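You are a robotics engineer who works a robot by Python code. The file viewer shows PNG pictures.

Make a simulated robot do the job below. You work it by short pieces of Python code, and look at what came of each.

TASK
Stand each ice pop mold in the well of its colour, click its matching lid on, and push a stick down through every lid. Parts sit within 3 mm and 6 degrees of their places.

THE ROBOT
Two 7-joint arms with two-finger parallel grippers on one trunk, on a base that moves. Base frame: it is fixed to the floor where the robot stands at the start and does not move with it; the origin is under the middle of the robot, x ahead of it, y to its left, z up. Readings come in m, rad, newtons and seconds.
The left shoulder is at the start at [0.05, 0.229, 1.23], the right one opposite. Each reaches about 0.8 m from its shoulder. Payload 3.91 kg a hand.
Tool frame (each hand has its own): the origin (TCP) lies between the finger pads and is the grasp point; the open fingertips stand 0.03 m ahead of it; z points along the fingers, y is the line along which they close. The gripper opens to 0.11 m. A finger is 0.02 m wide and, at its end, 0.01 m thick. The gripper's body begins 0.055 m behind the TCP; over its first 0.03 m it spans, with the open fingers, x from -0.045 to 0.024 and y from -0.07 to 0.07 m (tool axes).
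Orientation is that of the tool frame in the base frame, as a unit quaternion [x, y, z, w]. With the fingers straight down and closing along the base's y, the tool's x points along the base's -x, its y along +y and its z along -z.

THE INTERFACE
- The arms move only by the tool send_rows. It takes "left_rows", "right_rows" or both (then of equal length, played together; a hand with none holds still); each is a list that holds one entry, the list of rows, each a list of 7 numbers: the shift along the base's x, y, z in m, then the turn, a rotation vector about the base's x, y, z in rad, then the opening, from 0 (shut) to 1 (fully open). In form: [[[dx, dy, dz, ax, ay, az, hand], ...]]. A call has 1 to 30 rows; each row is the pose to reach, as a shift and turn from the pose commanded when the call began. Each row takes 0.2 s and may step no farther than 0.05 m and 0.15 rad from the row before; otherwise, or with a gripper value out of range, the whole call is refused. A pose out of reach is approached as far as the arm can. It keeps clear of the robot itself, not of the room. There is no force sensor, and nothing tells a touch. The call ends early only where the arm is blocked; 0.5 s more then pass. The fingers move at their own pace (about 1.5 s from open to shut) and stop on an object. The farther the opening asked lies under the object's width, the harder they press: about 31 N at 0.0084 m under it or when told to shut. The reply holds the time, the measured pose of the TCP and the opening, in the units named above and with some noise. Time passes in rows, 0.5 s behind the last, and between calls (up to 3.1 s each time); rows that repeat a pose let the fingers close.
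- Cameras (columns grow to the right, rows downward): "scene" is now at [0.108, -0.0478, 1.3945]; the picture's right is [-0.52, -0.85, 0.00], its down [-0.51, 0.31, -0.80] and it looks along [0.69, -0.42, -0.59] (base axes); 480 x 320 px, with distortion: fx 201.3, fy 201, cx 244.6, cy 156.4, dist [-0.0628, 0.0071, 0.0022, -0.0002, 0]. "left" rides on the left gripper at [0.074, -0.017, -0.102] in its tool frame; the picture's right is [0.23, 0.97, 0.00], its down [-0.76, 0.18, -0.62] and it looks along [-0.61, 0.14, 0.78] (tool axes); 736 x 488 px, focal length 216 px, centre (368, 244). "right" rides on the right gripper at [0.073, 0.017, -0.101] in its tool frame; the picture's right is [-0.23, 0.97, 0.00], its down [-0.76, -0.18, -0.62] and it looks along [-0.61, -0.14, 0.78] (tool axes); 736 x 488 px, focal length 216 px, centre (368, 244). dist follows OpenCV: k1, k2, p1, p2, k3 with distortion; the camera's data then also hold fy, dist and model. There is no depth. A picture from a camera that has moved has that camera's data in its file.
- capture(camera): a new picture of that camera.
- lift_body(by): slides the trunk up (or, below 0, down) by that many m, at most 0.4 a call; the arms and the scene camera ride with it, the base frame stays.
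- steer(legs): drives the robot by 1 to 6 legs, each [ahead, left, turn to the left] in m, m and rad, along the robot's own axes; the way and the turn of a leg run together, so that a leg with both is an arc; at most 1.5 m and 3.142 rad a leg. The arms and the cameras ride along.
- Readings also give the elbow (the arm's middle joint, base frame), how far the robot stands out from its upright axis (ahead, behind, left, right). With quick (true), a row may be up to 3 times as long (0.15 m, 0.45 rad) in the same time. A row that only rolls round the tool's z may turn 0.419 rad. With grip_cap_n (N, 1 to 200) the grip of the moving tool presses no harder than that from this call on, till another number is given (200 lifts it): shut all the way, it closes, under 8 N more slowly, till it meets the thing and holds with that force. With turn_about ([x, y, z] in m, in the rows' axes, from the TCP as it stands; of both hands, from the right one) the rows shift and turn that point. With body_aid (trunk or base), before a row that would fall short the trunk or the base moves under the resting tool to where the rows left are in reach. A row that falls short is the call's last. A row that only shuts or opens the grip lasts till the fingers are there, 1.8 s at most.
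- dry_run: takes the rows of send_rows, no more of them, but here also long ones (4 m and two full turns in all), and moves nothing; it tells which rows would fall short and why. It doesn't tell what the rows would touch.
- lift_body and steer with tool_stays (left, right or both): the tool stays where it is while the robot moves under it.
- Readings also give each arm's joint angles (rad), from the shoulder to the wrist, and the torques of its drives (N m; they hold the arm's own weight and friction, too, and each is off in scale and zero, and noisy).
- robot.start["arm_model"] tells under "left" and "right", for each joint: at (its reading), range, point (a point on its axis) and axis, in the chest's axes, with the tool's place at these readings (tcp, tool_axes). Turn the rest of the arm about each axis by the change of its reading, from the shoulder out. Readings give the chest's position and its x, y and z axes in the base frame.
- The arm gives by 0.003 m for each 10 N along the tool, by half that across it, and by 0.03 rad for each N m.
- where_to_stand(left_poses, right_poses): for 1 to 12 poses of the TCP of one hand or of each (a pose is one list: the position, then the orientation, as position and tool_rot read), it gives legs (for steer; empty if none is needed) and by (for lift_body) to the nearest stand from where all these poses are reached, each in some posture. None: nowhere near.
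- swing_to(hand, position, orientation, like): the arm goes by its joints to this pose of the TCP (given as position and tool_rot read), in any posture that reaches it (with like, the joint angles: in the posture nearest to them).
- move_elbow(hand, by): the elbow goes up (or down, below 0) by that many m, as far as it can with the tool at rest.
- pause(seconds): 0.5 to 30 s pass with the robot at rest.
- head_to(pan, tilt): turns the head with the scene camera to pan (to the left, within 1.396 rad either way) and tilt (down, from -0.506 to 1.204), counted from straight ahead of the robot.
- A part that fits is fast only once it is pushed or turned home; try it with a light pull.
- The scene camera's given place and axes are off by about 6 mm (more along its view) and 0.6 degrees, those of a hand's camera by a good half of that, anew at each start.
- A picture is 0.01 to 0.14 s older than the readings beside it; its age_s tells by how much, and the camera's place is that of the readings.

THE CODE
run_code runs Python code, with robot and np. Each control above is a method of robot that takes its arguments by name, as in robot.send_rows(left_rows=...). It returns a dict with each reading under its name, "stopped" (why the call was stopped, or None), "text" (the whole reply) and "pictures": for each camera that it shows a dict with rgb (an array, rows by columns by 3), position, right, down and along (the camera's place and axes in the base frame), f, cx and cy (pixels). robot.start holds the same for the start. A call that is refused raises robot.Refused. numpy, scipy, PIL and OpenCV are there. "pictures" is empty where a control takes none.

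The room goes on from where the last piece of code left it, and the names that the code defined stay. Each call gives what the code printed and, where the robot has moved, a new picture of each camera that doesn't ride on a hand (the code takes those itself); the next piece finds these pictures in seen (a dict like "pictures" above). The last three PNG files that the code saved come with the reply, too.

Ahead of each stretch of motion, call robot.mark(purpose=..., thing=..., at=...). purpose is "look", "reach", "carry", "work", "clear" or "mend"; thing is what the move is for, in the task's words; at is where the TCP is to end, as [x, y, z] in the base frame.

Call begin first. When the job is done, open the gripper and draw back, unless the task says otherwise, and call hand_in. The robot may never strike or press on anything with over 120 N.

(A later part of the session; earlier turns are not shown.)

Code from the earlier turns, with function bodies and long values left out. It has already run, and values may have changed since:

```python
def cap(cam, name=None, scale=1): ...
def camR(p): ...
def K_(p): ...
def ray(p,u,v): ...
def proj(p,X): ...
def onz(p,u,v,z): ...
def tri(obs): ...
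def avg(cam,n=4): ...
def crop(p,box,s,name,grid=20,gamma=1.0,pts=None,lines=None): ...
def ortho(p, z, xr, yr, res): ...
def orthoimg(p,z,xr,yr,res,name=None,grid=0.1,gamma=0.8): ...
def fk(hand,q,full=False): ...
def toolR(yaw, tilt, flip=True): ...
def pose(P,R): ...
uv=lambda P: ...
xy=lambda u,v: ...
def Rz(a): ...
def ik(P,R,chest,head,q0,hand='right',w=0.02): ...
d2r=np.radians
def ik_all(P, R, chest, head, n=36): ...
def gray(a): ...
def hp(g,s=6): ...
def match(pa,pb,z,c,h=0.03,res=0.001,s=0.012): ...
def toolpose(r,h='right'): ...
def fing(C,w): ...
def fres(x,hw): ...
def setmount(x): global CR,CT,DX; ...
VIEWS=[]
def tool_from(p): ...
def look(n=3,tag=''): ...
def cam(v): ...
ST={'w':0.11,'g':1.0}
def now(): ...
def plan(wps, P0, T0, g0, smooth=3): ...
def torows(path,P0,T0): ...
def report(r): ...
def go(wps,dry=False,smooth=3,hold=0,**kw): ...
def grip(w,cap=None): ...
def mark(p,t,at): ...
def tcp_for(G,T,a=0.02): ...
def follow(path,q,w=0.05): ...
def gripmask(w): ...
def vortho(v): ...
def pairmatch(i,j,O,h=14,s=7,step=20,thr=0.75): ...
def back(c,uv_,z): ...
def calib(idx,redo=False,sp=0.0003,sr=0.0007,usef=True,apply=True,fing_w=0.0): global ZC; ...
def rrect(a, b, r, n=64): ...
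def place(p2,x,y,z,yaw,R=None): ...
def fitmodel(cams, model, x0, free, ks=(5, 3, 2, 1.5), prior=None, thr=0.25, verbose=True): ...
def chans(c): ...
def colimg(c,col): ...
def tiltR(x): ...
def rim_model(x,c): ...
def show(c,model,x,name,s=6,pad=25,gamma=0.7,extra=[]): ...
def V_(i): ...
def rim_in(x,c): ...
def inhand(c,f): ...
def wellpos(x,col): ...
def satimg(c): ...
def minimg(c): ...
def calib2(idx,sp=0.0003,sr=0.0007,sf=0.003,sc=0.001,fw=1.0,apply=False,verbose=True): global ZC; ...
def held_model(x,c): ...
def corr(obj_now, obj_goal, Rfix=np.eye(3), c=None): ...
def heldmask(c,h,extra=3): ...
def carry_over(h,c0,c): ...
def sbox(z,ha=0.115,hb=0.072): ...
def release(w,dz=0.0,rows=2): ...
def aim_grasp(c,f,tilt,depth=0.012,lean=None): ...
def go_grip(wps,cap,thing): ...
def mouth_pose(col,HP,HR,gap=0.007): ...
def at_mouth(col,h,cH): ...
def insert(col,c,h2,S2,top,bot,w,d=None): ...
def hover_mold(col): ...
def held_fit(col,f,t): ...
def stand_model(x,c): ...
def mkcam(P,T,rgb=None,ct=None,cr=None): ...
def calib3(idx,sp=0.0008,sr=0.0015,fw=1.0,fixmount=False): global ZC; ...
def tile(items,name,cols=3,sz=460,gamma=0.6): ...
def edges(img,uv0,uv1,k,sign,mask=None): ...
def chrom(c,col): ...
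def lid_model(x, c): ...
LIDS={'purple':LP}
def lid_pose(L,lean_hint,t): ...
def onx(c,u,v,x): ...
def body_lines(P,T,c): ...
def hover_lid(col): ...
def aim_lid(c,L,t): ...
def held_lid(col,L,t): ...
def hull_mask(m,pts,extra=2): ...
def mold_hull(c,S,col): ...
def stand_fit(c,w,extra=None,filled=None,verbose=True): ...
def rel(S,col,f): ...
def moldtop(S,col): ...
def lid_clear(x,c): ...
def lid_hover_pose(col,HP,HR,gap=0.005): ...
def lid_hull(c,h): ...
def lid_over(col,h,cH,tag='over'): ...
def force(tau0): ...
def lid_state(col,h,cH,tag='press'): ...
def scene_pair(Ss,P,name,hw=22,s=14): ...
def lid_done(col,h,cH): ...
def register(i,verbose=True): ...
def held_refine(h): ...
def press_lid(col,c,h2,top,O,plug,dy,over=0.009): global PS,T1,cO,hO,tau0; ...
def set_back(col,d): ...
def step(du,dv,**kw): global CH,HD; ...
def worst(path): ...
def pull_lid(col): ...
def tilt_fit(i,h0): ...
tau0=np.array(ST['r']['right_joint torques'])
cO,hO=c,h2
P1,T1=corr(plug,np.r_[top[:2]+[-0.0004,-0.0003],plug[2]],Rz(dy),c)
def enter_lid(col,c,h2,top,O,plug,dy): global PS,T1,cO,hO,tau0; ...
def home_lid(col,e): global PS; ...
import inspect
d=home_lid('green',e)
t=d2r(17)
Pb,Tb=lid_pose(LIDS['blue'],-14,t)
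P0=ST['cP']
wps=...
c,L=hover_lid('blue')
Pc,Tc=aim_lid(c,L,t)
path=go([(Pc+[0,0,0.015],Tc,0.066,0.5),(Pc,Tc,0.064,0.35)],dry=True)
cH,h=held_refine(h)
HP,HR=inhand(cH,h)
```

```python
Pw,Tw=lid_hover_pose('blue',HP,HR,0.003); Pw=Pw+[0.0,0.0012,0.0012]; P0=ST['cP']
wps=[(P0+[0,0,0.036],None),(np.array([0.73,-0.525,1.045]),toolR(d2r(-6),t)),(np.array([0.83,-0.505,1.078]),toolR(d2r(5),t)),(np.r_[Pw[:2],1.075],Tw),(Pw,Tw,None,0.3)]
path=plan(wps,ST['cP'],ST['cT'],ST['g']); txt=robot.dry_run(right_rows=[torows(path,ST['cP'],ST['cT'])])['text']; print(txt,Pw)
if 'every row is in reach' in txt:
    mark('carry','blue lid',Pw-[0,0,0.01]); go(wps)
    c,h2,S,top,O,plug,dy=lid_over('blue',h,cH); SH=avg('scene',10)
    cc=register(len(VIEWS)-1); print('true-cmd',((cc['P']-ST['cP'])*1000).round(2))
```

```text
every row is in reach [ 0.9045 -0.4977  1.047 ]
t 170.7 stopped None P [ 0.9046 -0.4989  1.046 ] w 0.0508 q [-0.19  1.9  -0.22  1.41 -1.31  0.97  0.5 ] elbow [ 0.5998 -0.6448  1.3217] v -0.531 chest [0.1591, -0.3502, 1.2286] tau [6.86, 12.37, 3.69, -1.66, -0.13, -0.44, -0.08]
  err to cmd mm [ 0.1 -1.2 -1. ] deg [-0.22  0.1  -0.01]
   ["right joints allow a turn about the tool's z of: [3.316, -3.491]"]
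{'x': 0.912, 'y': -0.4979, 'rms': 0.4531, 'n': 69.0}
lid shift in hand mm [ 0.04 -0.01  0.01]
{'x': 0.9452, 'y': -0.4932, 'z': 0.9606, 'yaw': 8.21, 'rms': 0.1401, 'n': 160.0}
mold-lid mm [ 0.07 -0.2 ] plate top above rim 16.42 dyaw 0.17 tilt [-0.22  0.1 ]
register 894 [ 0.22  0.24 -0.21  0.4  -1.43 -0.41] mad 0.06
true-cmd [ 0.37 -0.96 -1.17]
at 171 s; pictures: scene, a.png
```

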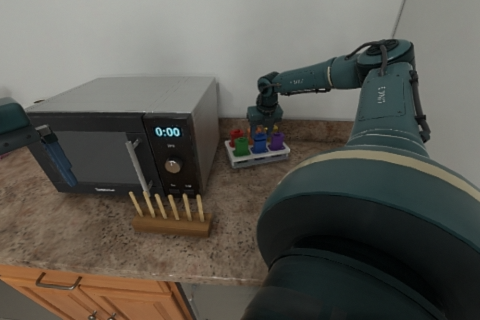

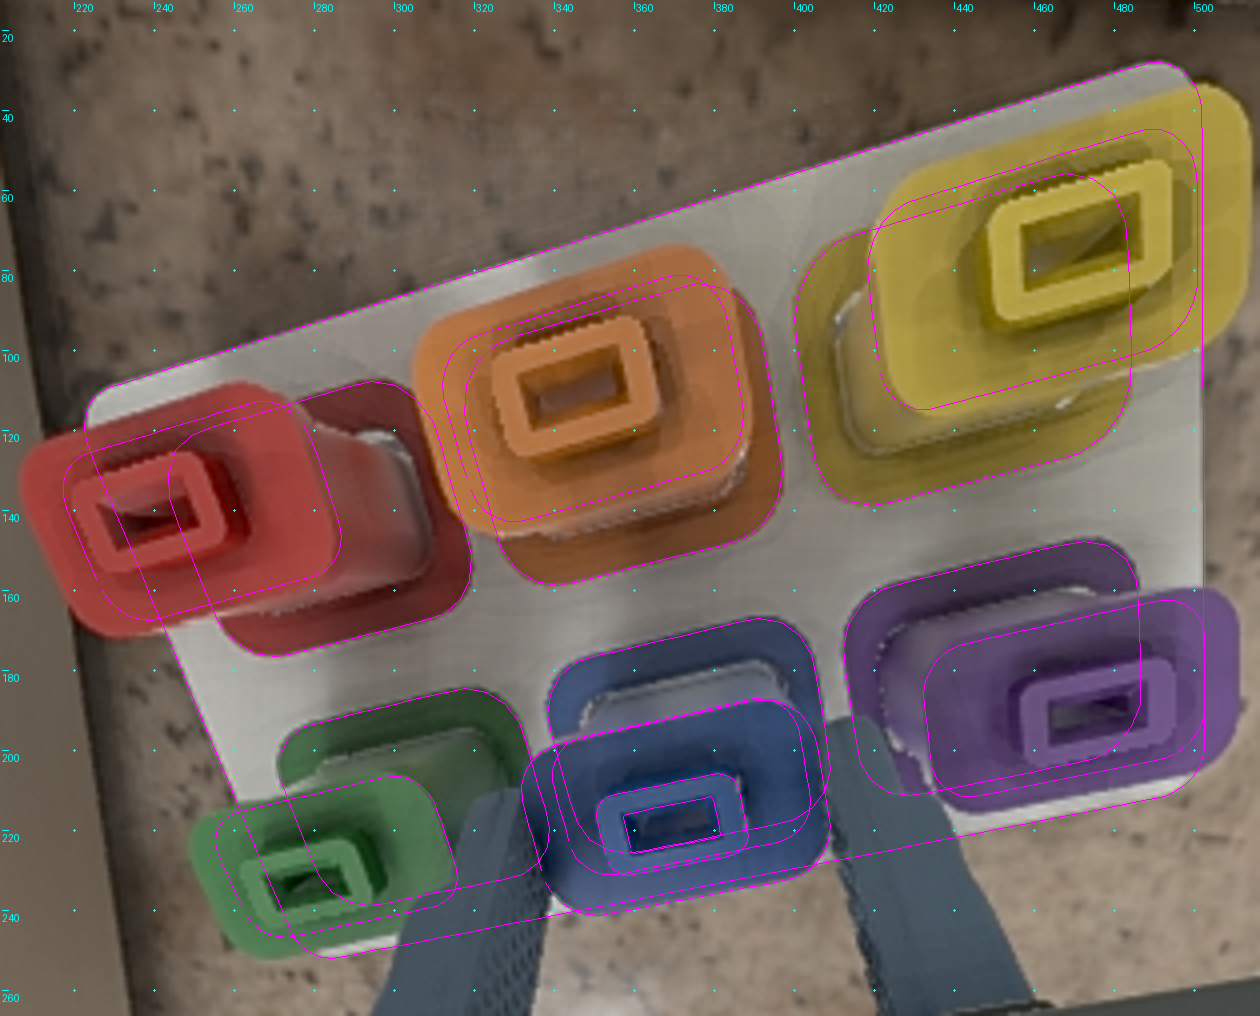

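```python
e=enter_lid('blue',c,h2,top,O,plug,dy); print((e*1000).round(2))
if e[2]<0.0108: d=home_lid('blue',e)
```

```text
t 171.7 stopped None P [ 0.9045 -0.4969  1.0423] w 0.0508 q [-0.21  1.9  -0.21  1.41 -1.31  0.96  0.51] elbow [ 0.604  -0.6474  1.3188] v -0.533 chest [0.1582, -0.3507, 1.2286] tau [5.12, 9.99, 2.14, -1.19, -0.13, -0.16, -0.1]
  err to cmd mm [-0.   1.1  3.2] deg [-0.03 -0.3  -0.23]
   ["right joints allow a turn about the tool's z of: [3.491, -3.491]"]
force on hand [-1.2 -0.1  5.8]
{'x': 0.913, 'y': -0.4959, 'z': 1.0225, 'yaw': 98.15, 'rms': 0.2348, 'n': 86.0, 'rx': 0.48, 'ry': -1.63}
lid shift in hand mm [ 0.93  0.21 -1.42]
{'x': 0.9453, 'y': -0.4927, 'z': 0.9614, 'yaw': 8.13, 'rms': 0.1545, 'n': 151.0}
lid-mold mm [ 0.42  1.66 13.6 ] by hand [-0.07  1.8  11.97]
[-0.07  1.8  11.97]
at 172 s; pictures: scene, a.png
```

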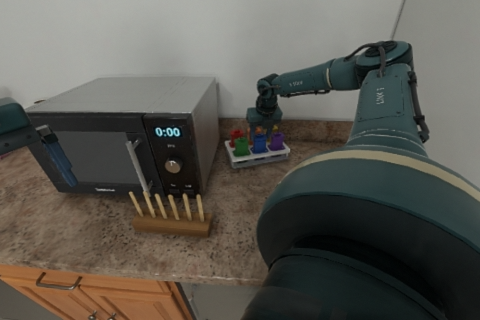

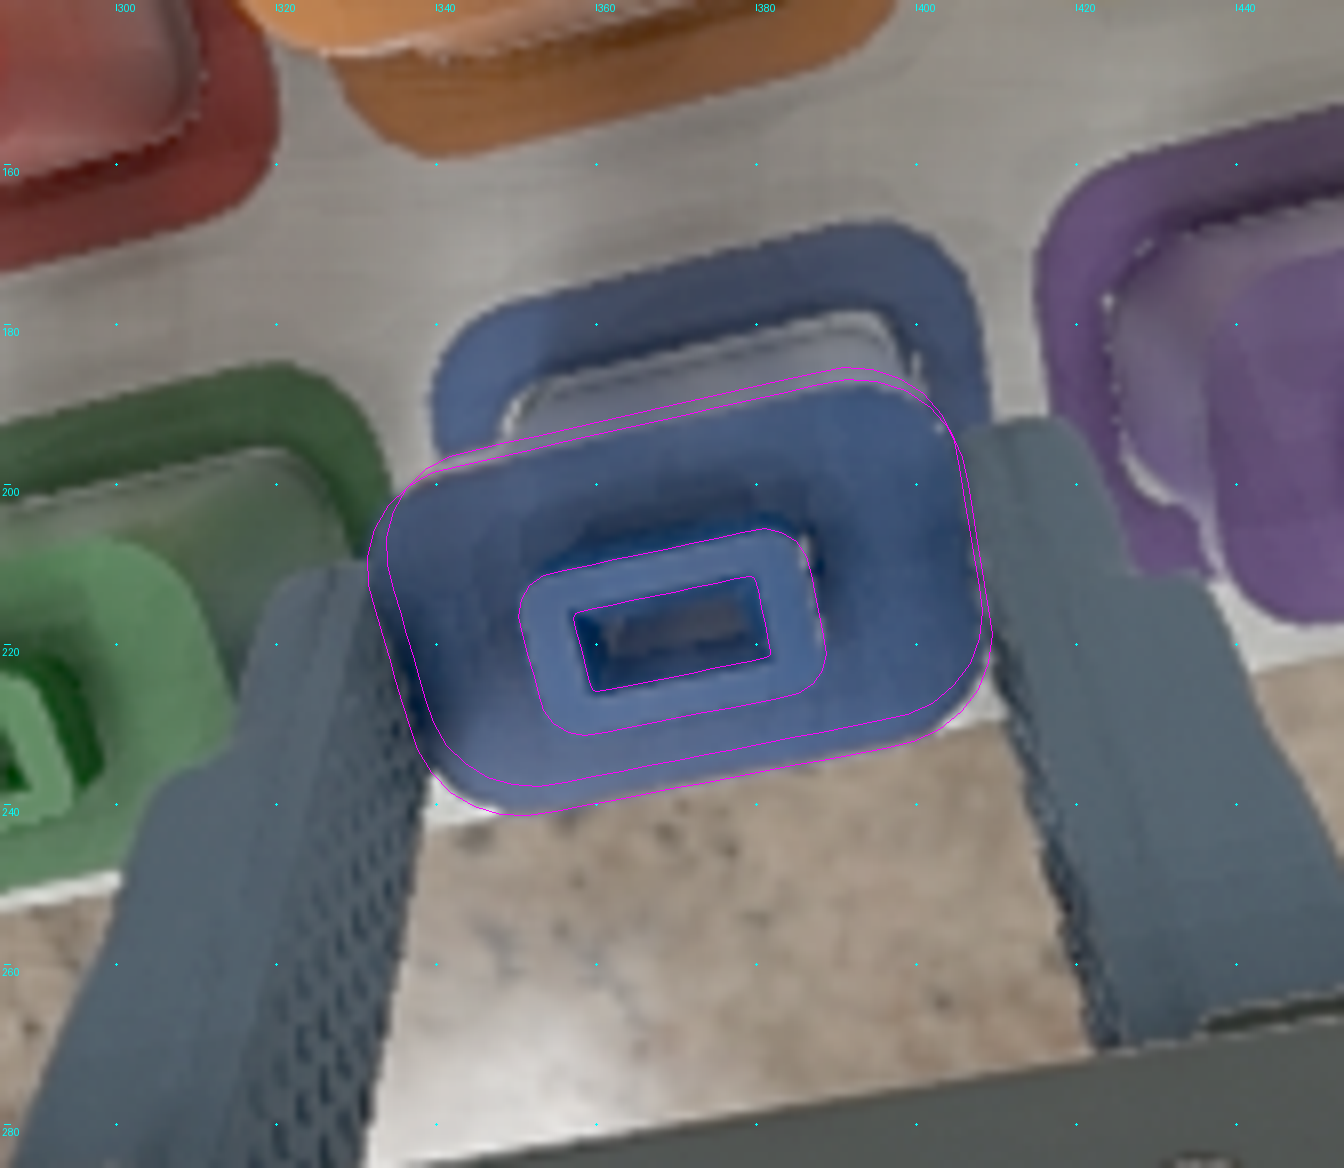

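```python
P0=ST['cP'].copy(); mark('mend','blue lid',P0+[0,-0.0015,0])
go([(P0+[0.0,0.0,0.0048],T1,None,0.08),(P0+[0.0,-0.0014,0.0052],T1,None,0.04),(P0+[0.0,-0.0014,0.0],T1,None,0.06)],smooth=2)
print('force on hand',force(tau0).round(1))
c,h3,S=lid_state('blue',hO,cO,'enter'); hb=carry_over(hO,cO,c); e=np.array([hb['x'],hb['y'],hb['z']])-moldtop(S,'blue')[0]; print((e*1000).round(2))
if e[2]<0.0108: d=home_lid('blue',e)
```

```text
t 173.0 stopped None P [ 0.9045 -0.4999  1.0382] w 0.0508 q [-0.2   1.89 -0.22  1.41 -1.32  0.96  0.51] elbow [ 0.6008 -0.6457  1.3161] v -0.532 chest [0.1591, -0.3496, 1.2288] tau [6.58, 12.79, 4.18, -2.1, -0.06, -0.31, -0.12]
  err to cmd mm [ 0.  -0.6 -0.9] deg [-0.24  0.03 -0.22]
   ["right joints allow a turn about the tool's z of: [3.491, -3.491]"]
force on hand [-0.4  0.3 -0.6]
{'x': 0.9129, 'y': -0.4991, 'z': 1.0185, 'yaw': 98.08, 'rms': 0.2238, 'n': 87.0, 'rx': 0.2, 'ry': -1.47}
lid shift in hand mm [ 0.93  0.2  -1.4 ]
{'x': 0.9456, 'y': -0.4926, 'z': 0.961, 'yaw': 8.17, 'rms': 0.2044, 'n': 141.0}
lid-mold mm [ 0.02 -1.54  9.75] by hand [-0.48 -1.41  8.14]
[-0.48 -1.41  8.14]
t 174.0 stopped None P [ 0.9049 -0.4992  1.0353] w 0.0508 q [-0.22  1.89 -0.21  1.4  -1.32  0.95  0.51] elbow [ 0.6051 -0.6472  1.3169] v -0.532 chest [0.1579, -0.3509, 1.2289] tau [3.28, 8.2, 1.64, -0.6, 0.08, -0.14, -0.16]
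  err to cmd mm [ 0.1 -0.1  5.7] deg [-0.18 -0.25 -0.14]
   ["right joints allow a turn about the tool's z of: [3.491, -3.491]"]
force on hand [-2.9 -1.6 11. ]
{'x': 0.9129, 'y': -0.4983, 'z': 1.0155, 'yaw': 98.38, 'rms': 0.2738, 'n': 84.0, 'rx': 0.24, 'ry': 1.28}
lid shift in hand mm [ 2.09  0.5  -3.69]
{'x': 0.9456, 'y': -0.4927, 'z': 0.9597, 'yaw': 8.2, 'rms': 0.1777, 'n': 131.0}
lid-mold mm [ 0.97 -0.84 10.73] by hand [ 0.   -0.49  6.58]
t 175.1 stopped None P [ 0.9057 -0.4992  1.0457] w 0.0508 q [-0.2   1.9  -0.22  1.4  -1.31  0.97  0.5 ] elbow [ 0.6009 -0.6446  1.319 ] v -0.530 chest [0.159, -0.3506, 1.2286] tau [8.23, 13.41, 3.71, -1.83, -0.04, -0.31, -0.1]
  err to cmd mm [ 0.9 -0.6 -2.7] deg [-0.24  0.17 -0.24]
   ["right joints allow a turn about the tool's z of: [3.316, -3.491]"]
{'x': 0.9452, 'y': -0.4929, 'z': 0.9603, 'yaw': 8.14, 'rms': 0.1525, 'n': 158.0}
lid over well mm [ 0.24 -0.67 16.41]
at 175 s; pictures: scene, a.png, b.png
```

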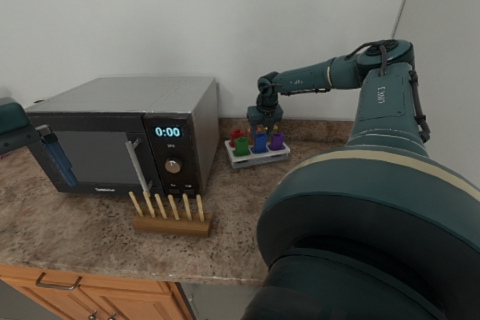

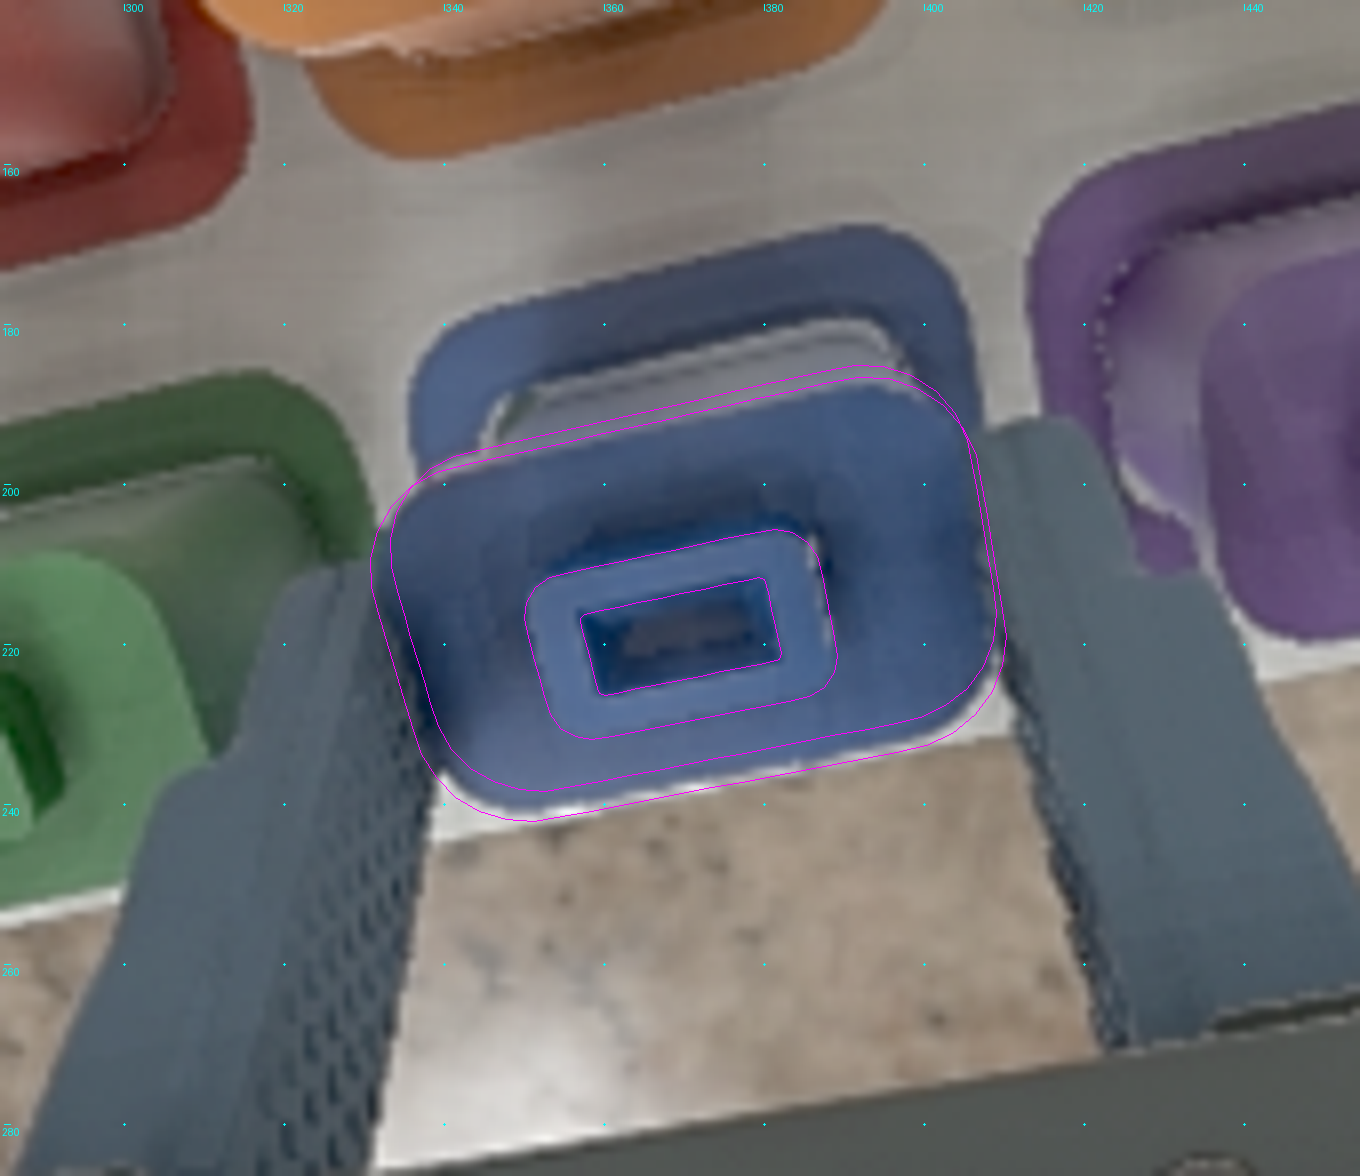

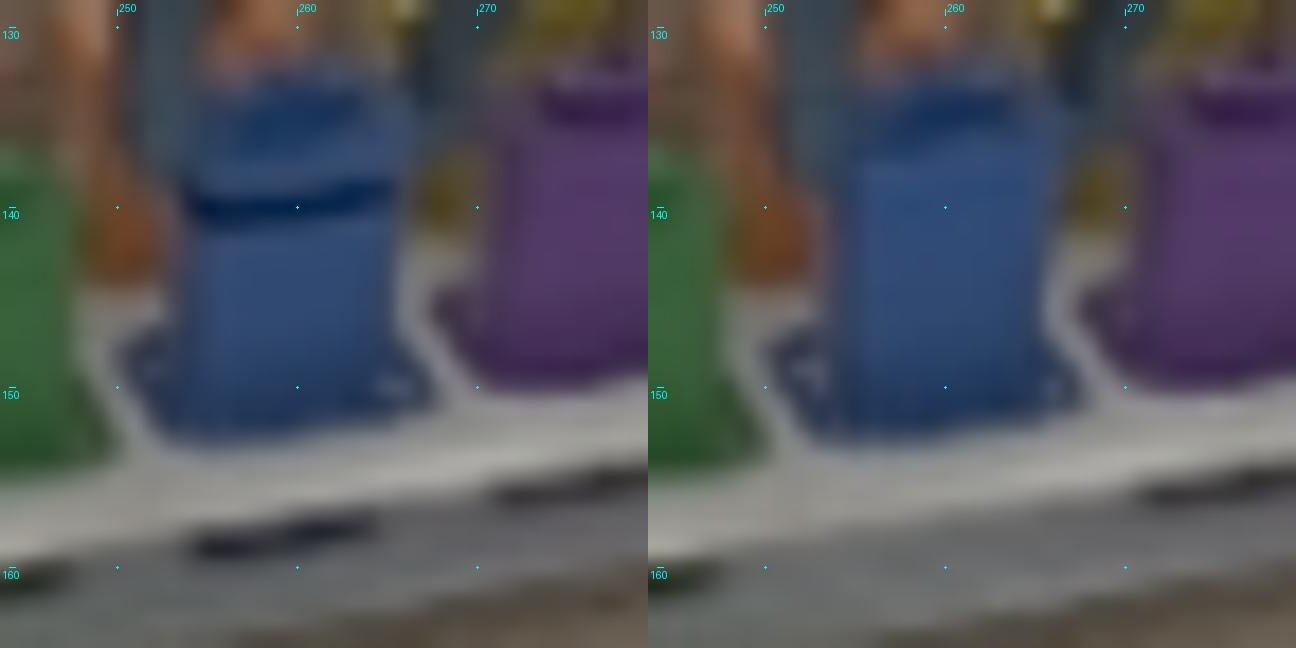

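```python
n=len(VIEWS); A=[VIEWS[i]['rgb'][180:250,320:420].astype(float) for i in (n-5,n-2,n-1)]
from PIL import Image
im=np.concatenate([np.concatenate(A,1),np.concatenate([np.clip(128+3*(a-A[0]),0,255) for a in A],1)],0)
Image.fromarray(im.astype(np.uint8)).resize((im.shape[1]*5,im.shape[0]*5),Image.BICUBIC).save('b.png'); print([VIEWS[i]['tag'] for i in (n-5,n-2,n-1)])
c,h2,S=set_back('blue',d)
```

```text
['blue lid over', 'blue lid press', 'blue lid pull']
t 176.0 stopped None P [ 0.9054 -0.4987  1.0365] w 0.0508 q [-0.22  1.89 -0.2   1.4  -1.32  0.96  0.51] elbow [ 0.604  -0.6435  1.3185] v -0.529 chest [0.159, -0.3506, 1.2287] tau [7.8, 12.57, 4.04, -1.73, -0.13, -0.46, -0.04]
  err to cmd mm [ 0.8 -0.6 -2.3] deg [-0.32  0.09 -0.26]
   ["right joints allow a turn about the tool's z of: [3.491, -3.491]"]
t 176.6 stopped None P [ 0.9053 -0.4992  1.0364] w 0.058 q [-0.22  1.89 -0.21  1.4  -1.32  0.96  0.5 ] elbow [ 0.602  -0.6435  1.3161] v -0.529 chest [0.1588, -0.3506, 1.2287] tau [7.62, 12.39, 3.7, -1.85, -0.04, -0.4, -0.09]
  err to cmd mm [ 0.7 -1.1 -2.4] deg [-0.36 -0.03  0.31]
   ["right joints allow a turn about the tool's z of: [3.491, -3.491]"]
{'x': 0.9137, 'y': -0.499, 'z': 1.017, 'yaw': 98.22, 'rms': 0.34, 'n': 82.0}
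{'x': 0.9453, 'y': -0.4937, 'z': 0.9598, 'yaw': 8.19, 'rms': 0.1983, 'n': 140.0}
lid-well [ 0.68 -0.69 57.15  0.03] above rim 10.70
at 177 s; pictures: scene, b.png, a.png
```

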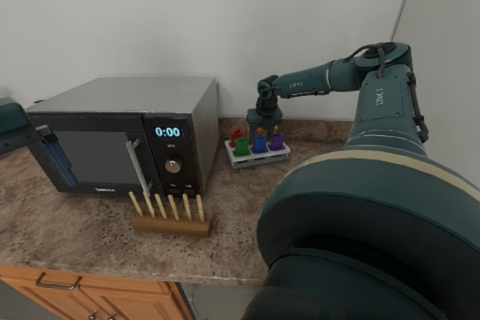

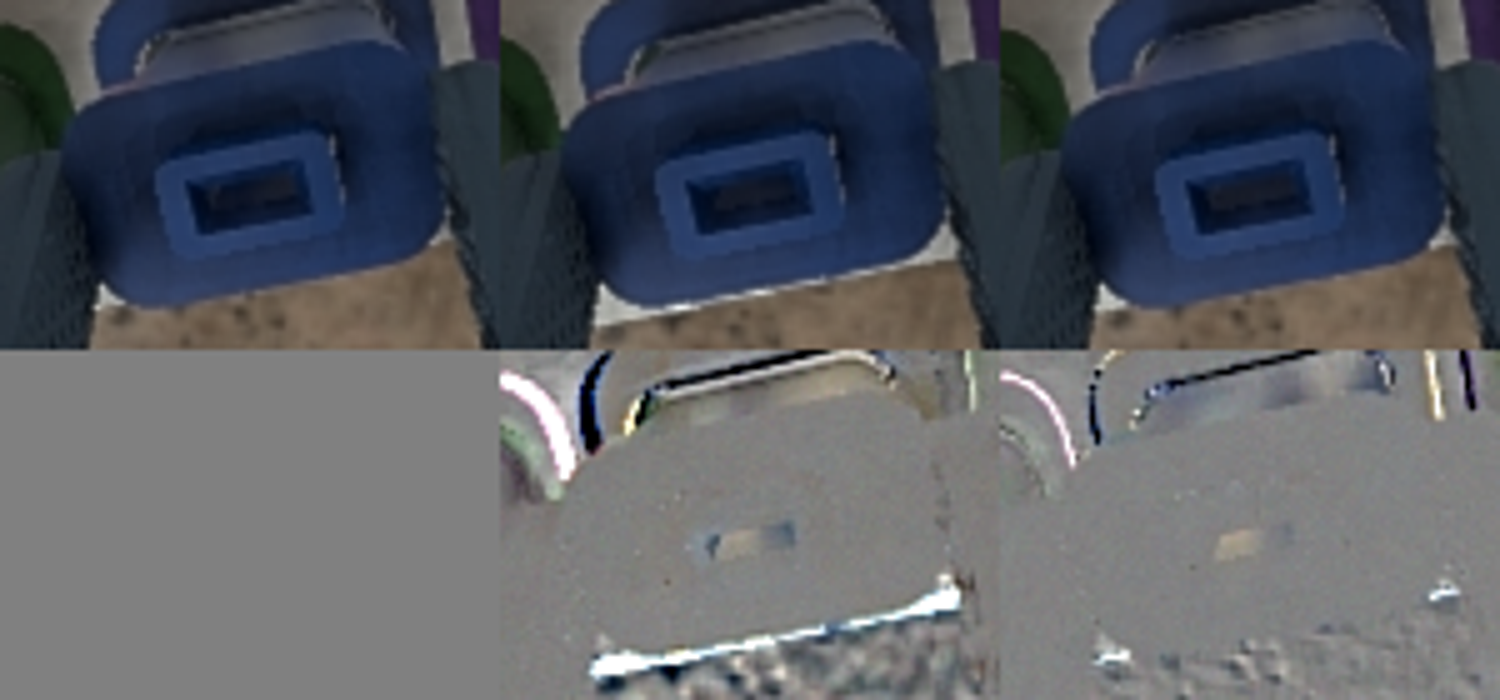

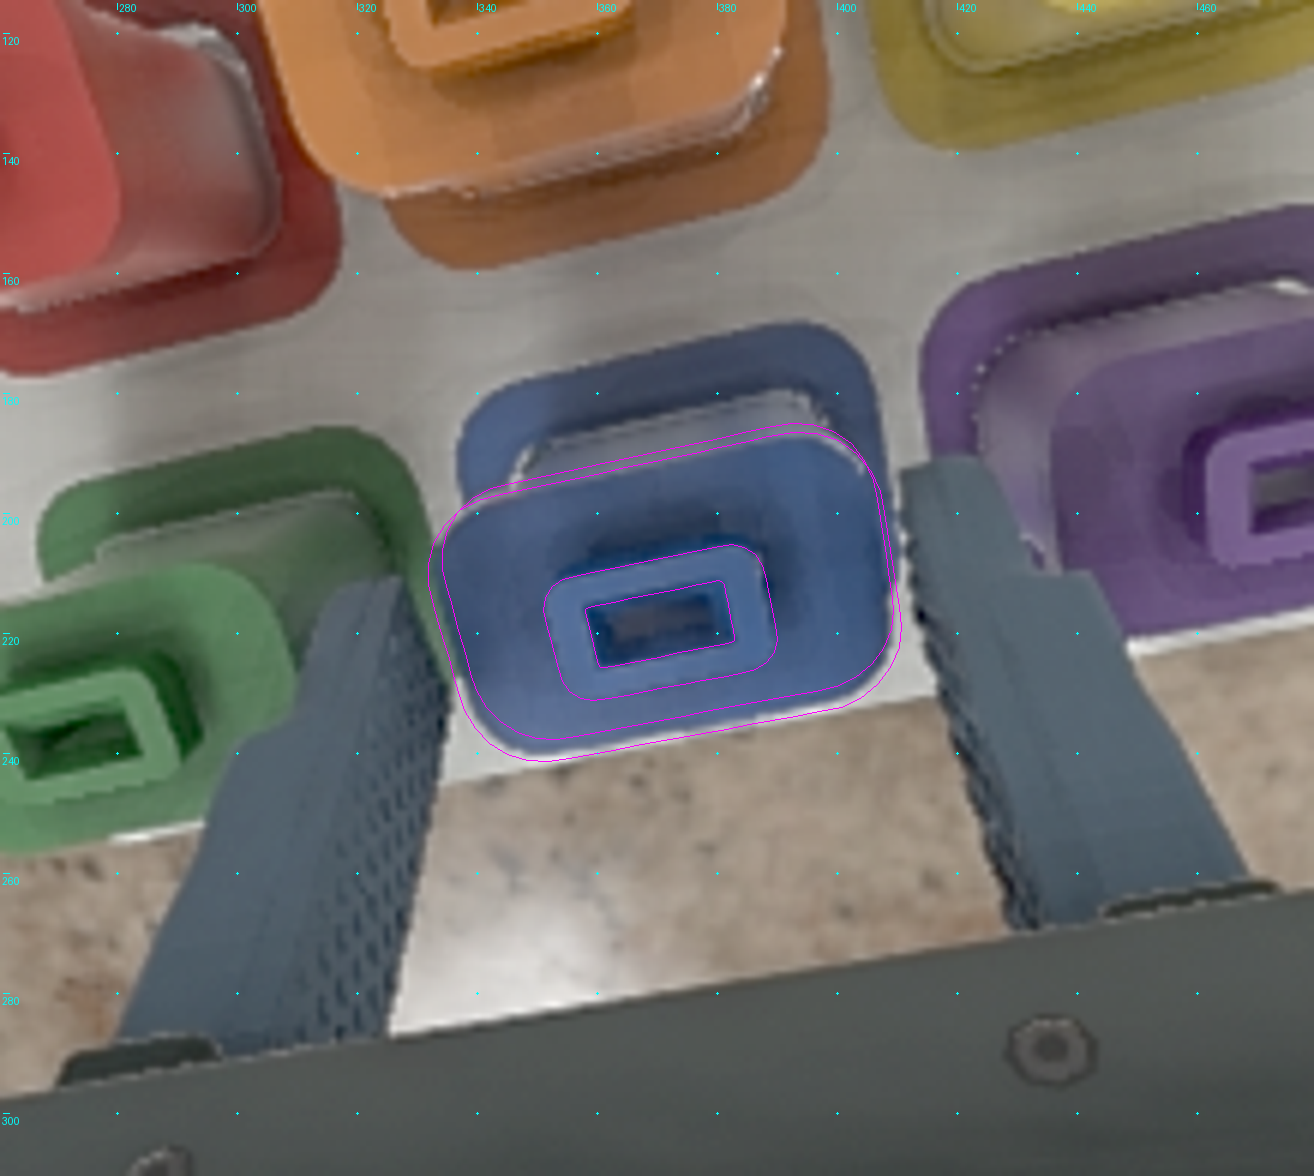

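```python
mid=np.array([0.63,-0.2,1.0])
for i,v in enumerate(VIEWS):
    c_=cam(v); p=proj(c_,np.array([[0.617,-0.281,1.047],[0.646,-0.112,1.047],[0.617,-0.281,0.945],[0.646,-0.112,0.945]]))
    z=(mid-c_['position'])@c_['along']
    ok=(p[:,0]>0)&(p[:,0]<736)&(p[:,1]>0)&(p[:,1]<488)
    if z>0 and ok.sum()>=2: print(i,v['tag'],c_['position'].round(3),p.round(0).tolist())
```

```text
0 R0 [ 0.223 -0.357  1.334] [[447.0, 295.0], [532.0, 292.0], [436.0, 261.0], [507.0, 258.0]]
1 R1 [ 0.536 -0.531  1.333] [[469.0, 233.0], [516.0, 281.0], [451.0, 203.0], [493.0, 248.0]]
2 green hover [ 0.577 -0.444  1.198] [[657.0, 229.0], [992.0, 258.0], [545.0, 212.0], [723.0, 227.0]]
5 green over well [ 0.92  -0.435  1.21 ] [[258.0, 469.0], [120.0, 438.0], [296.0, 389.0], [195.0, 369.0]]
6 green mouth [ 0.922 -0.441  1.188] [[247.0, 500.0], [99.0, 468.0], [290.0, 406.0], [184.0, 386.0]]
7 green in [ 0.923 -0.44   1.145] [[216.0, 572.0], [38.0, 527.0], [276.0, 438.0], [155.0, 414.0]]
8 green released [ 0.923 -0.441  1.143] [[212.0, 575.0], [33.0, 530.0], [274.0, 440.0], [153.0, 415.0]]
9 red hover [ 0.54  -0.326  1.188] [[534.0, 229.0], [905.0, 0.0], [473.0, 215.0], [643.0, 100.0]]
10 red held [ 0.54  -0.327  1.135] [[627.0, 250.0], [1515.0, -225.0], [497.0, 220.0], [736.0, 67.0]]
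11 red mouth [ 0.981 -0.432  1.192] [[265.0, 551.0], [123.0, 514.0], [303.0, 445.0], [200.0, 423.0]]
12 red in [ 0.983 -0.432  1.146] [[234.0, 636.0], [63.0, 585.0], [288.0, 485.0], [171.0, 458.0]]
13 red released [ 0.983 -0.431  1.146] [[236.0, 637.0], [64.0, 586.0], [290.0, 485.0], [172.0, 458.0]]
14 orange hover [ 0.744 -0.762  1.188] [[8.0, 448.0], [-98.0, 447.0], [120.0, 374.0], [36.0, 378.0]]
17 orange mouth [ 0.992 -0.499  1.191] [[209.0, 558.0], [72.0, 525.0], [262.0, 453.0], [162.0, 433.0]]
19 yellow hover [ 0.651 -0.343  1.187] [[325.0, 95.0], [335.0, -366.0], [354.0, 139.0], [364.0, -72.0]]
20 yellow held [ 0.651 -0.342  1.135] [[284.0, 33.0], [275.0, -1088.0], [344.0, 124.0], [359.0, -169.0]]
21 yellow mouth [ 1.005 -0.574  1.192] [[158.0, 546.0], [34.0, 512.0], [223.0, 448.0], [130.0, 428.0]]
22 yellow in [ 1.004 -0.574  1.148] [[110.0, 618.0], [-35.0, 573.0], [199.0, 484.0], [95.0, 459.0]]
23 blue hover [ 0.813 -0.404  1.186] [[44.0, 71.0], [-120.0, -373.0], [188.0, 120.0], [137.0, -90.0]]
25 blue mouth [ 0.933 -0.51   1.194] [[199.0, 492.0], [64.0, 462.0], [254.0, 405.0], [155.0, 386.0]]
26 blue in [ 0.932 -0.512  1.148] [[152.0, 560.0], [-8.0, 519.0], [231.0, 437.0], [118.0, 414.0]]
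34 purple lid over [ 0.949 -0.58   1.174] [[141.0, 499.0], [7.0, 473.0], [210.0, 408.0], [111.0, 392.0]]
35 purple lid press [ 0.948 -0.582  1.165] [[129.0, 512.0], [-9.0, 484.0], [204.0, 415.0], [102.0, 398.0]]
36 purple lid press [ 0.947 -0.581  1.164] [[126.0, 516.0], [-14.0, 488.0], [203.0, 418.0], [100.0, 400.0]]
37 purple lid pull [ 0.947 -0.582  1.174] [[138.0, 499.0], [3.0, 474.0], [208.0, 408.0], [108.0, 392.0]]
38 purple lid released [ 0.949 -0.582  1.163] [[129.0, 514.0], [-10.0, 486.0], [204.0, 416.0], [102.0, 399.0]]
41 orange lid over [ 0.995 -0.501  1.175] [[202.0, 557.0], [63.0, 524.0], [257.0, 449.0], [155.0, 429.0]]
42 orange lid press [ 0.994 -0.503  1.163] [[187.0, 578.0], [41.0, 540.0], [249.0, 460.0], [144.0, 437.0]]
43 orange lid pull [ 0.997 -0.504  1.175] [[197.0, 557.0], [58.0, 522.0], [253.0, 449.0], [152.0, 428.0]]
44 orange lid released [ 0.994 -0.501  1.163] [[189.0, 577.0], [42.0, 540.0], [250.0, 459.0], [144.0, 437.0]]
45 after step [ 1.007 -0.541  1.208] [[194.0, 517.0], [73.0, 489.0], [246.0, 431.0], [154.0, 412.0]]
48 red lid over [ 0.996 -0.429  1.174] [[272.0, 528.0], [131.0, 503.0], [304.0, 429.0], [201.0, 412.0]]
49 red lid over [ 0.996 -0.43   1.191] [[280.0, 503.0], [149.0, 479.0], [308.0, 415.0], [210.0, 400.0]]
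50 red lid over [ 0.998 -0.427  1.173] [[274.0, 526.0], [135.0, 501.0], [305.0, 428.0], [203.0, 411.0]]
51 red lid press [ 0.995 -0.427  1.168] [[269.0, 550.0], [122.0, 521.0], [303.0, 442.0], [197.0, 424.0]]
52 red lid mend [ 0.98  -0.429  1.194] [[278.0, 492.0], [146.0, 469.0], [307.0, 407.0], [208.0, 391.0]]
53 red lid over [ 0.997 -0.428  1.17 ] [[273.0, 530.0], [132.0, 504.0], [304.0, 430.0], [201.0, 413.0]]
54 red lid press [ 0.995 -0.428  1.167] [[266.0, 537.0], [121.0, 510.0], [300.0, 433.0], [195.0, 416.0]]
55 red lid press [ 0.996 -0.426  1.165] [[269.0, 535.0], [125.0, 508.0], [302.0, 432.0], [198.0, 415.0]]
56 red lid press [ 0.995 -0.428  1.162] [[264.0, 545.0], [116.0, 517.0], [299.0, 438.0], [193.0, 419.0]]
57 red lid pull [ 0.996 -0.428  1.172] [[270.0, 525.0], [129.0, 498.0], [302.0, 426.0], [199.0, 409.0]]
58 red lid released [ 0.996 -0.428  1.162] [[265.0, 541.0], [119.0, 513.0], [300.0, 435.0], [194.0, 418.0]]
61 yellow lid over [ 1.019 -0.57   1.172] [[175.0, 520.0], [51.0, 498.0], [230.0, 429.0], [135.0, 415.0]]
62 yellow lid enter [ 1.019 -0.571  1.162] [[166.0, 533.0], [37.0, 510.0], [224.0, 437.0], [128.0, 421.0]]
63 yellow lid press [ 1.018 -0.571  1.159] [[164.0, 539.0], [33.0, 516.0], [223.0, 440.0], [126.0, 425.0]]
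64 yellow lid pull [ 1.02  -0.571  1.17 ] [[172.0, 524.0], [46.0, 502.0], [227.0, 432.0], [132.0, 417.0]]
65 yellow lid released [ 1.019 -0.573  1.161] [[164.0, 535.0], [35.0, 511.0], [223.0, 438.0], [127.0, 422.0]]
68 green lid over [ 0.937 -0.438  1.17 ] [[257.0, 481.0], [111.0, 456.0], [293.0, 391.0], [188.0, 375.0]]
69 green lid enter [ 0.934 -0.44   1.166] [[248.0, 486.0], [99.0, 459.0], [288.0, 393.0], [181.0, 375.0]]
70 green lid enter [ 0.935 -0.439  1.166] [[250.0, 486.0], [101.0, 459.0], [289.0, 393.0], [182.0, 376.0]]
71 green lid enter [ 0.938 -0.438  1.167] [[252.0, 486.0], [104.0, 460.0], [290.0, 393.0], [183.0, 376.0]]
72 green lid enter [ 0.935 -0.438  1.163] [[249.0, 489.0], [99.0, 462.0], [289.0, 394.0], [181.0, 377.0]]
73 green lid press [ 0.935 -0.439  1.161] [[246.0, 493.0], [94.0, 466.0], [288.0, 397.0], [178.0, 379.0]]
74 green lid pull [ 0.937 -0.438  1.169] [[253.0, 482.0], [106.0, 456.0], [291.0, 391.0], [184.0, 374.0]]
75 green lid released [ 0.935 -0.439  1.161] [[247.0, 491.0], [95.0, 463.0], [288.0, 395.0], [179.0, 377.0]]
76 blue lid hover [ 0.695 -0.562  1.099] [[28.0, 491.0], [-127.0, 501.0], [174.0, 353.0], [59.0, 375.0]]
77 blue lid held [ 0.695 -0.56   1.07 ] [[-57.0, 574.0], [-223.0, 568.0], [148.0, 380.0], [23.0, 401.0]]
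78 blue lid over [ 0.951 -0.509  1.171] [[209.0, 472.0], [73.0, 453.0], [255.0, 388.0], [154.0, 375.0]]
79 blue lid enter [ 0.95  -0.508  1.167] [[208.0, 477.0], [70.0, 457.0], [255.0, 391.0], [153.0, 377.0]]
80 blue lid enter [ 0.95  -0.51   1.163] [[203.0, 481.0], [63.0, 461.0], [252.0, 392.0], [149.0, 379.0]]
81 blue lid press [ 0.95  -0.509  1.16 ] [[201.0, 486.0], [59.0, 465.0], [251.0, 395.0], [147.0, 382.0]]
82 blue lid pull [ 0.952 -0.509  1.17 ] [[209.0, 472.0], [73.0, 453.0], [256.0, 388.0], [155.0, 375.0]]
83 blue lid released [ 0.951 -0.509  1.161] [[200.0, 483.0], [57.0, 463.0], [250.0, 393.0], [145.0, 380.0]]
at 177 s; pictures: none, as the robot has not moved
```

```python
crop(V_(0),(415,235,555,320),9,'a.png')
crop(V_(1),(430,180,545,305),9,'b.png')
crop(V_(9),(440,0,736,290),4,'c.png')
```

```text
at 177 s; pictures: a.png, b.png, c.png
```

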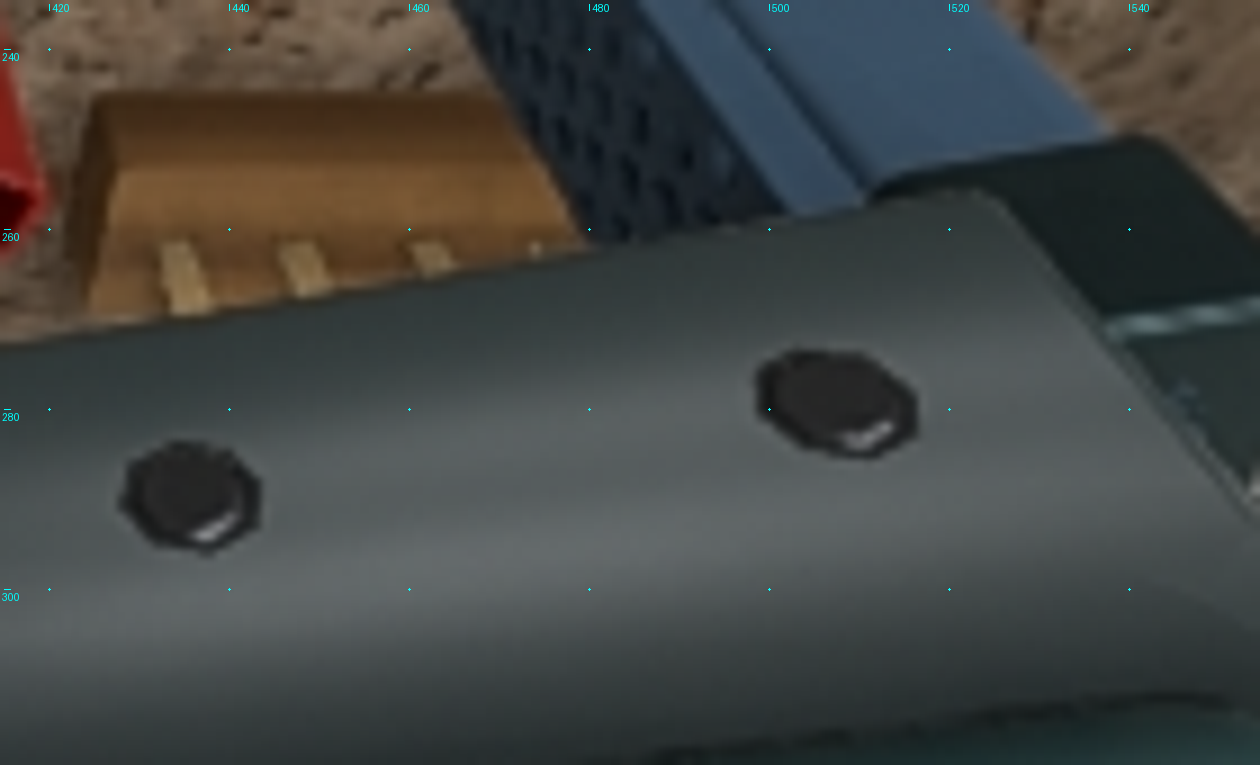

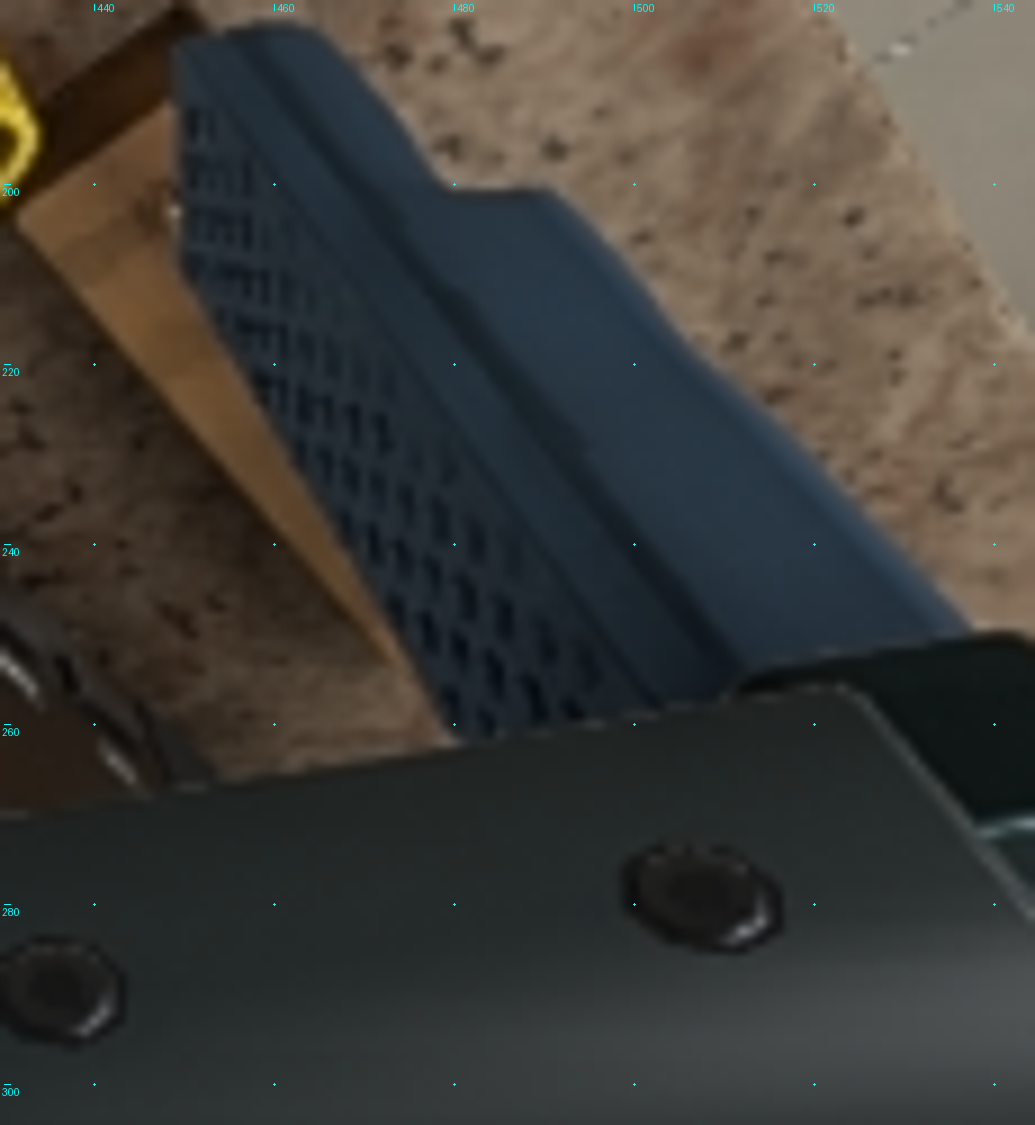

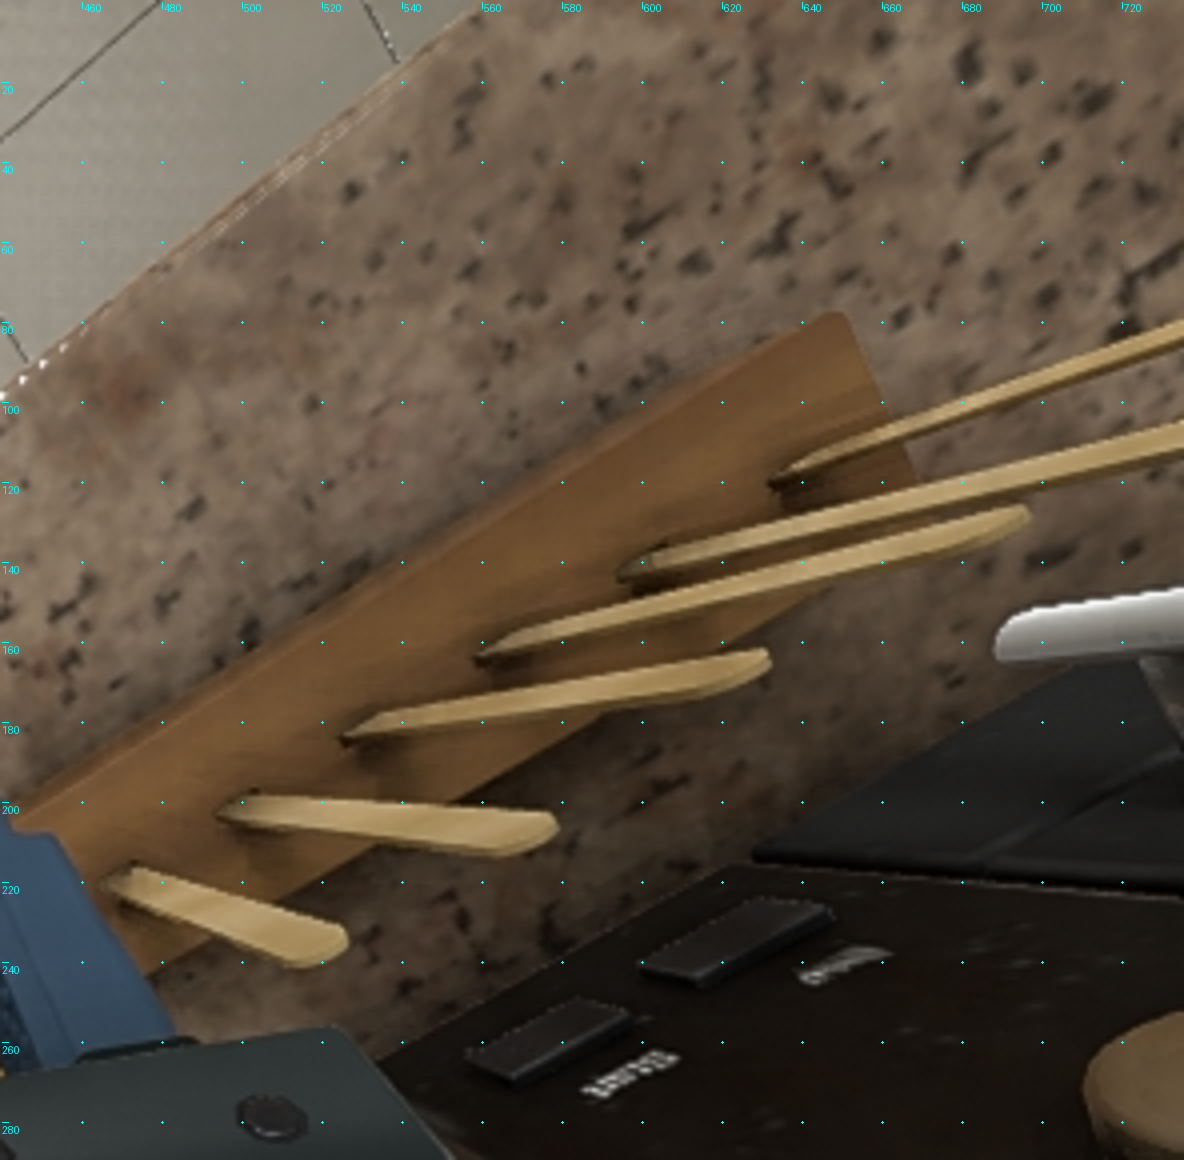

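```python
crop(V_(2),(500,150,736,290),5,'a.png')
crop(V_(19),(270,0,430,190),6,'b.png')
c_=V_(83); crop(c_,(0,330,300,488),4,'c.png')
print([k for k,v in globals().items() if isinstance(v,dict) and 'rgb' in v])
```

```text
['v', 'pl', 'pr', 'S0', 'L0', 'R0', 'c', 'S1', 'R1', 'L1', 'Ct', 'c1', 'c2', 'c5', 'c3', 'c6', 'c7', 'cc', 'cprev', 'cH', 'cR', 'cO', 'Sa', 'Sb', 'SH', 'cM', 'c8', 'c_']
at 177 s; pictures: a.png, b.png, c.png
```

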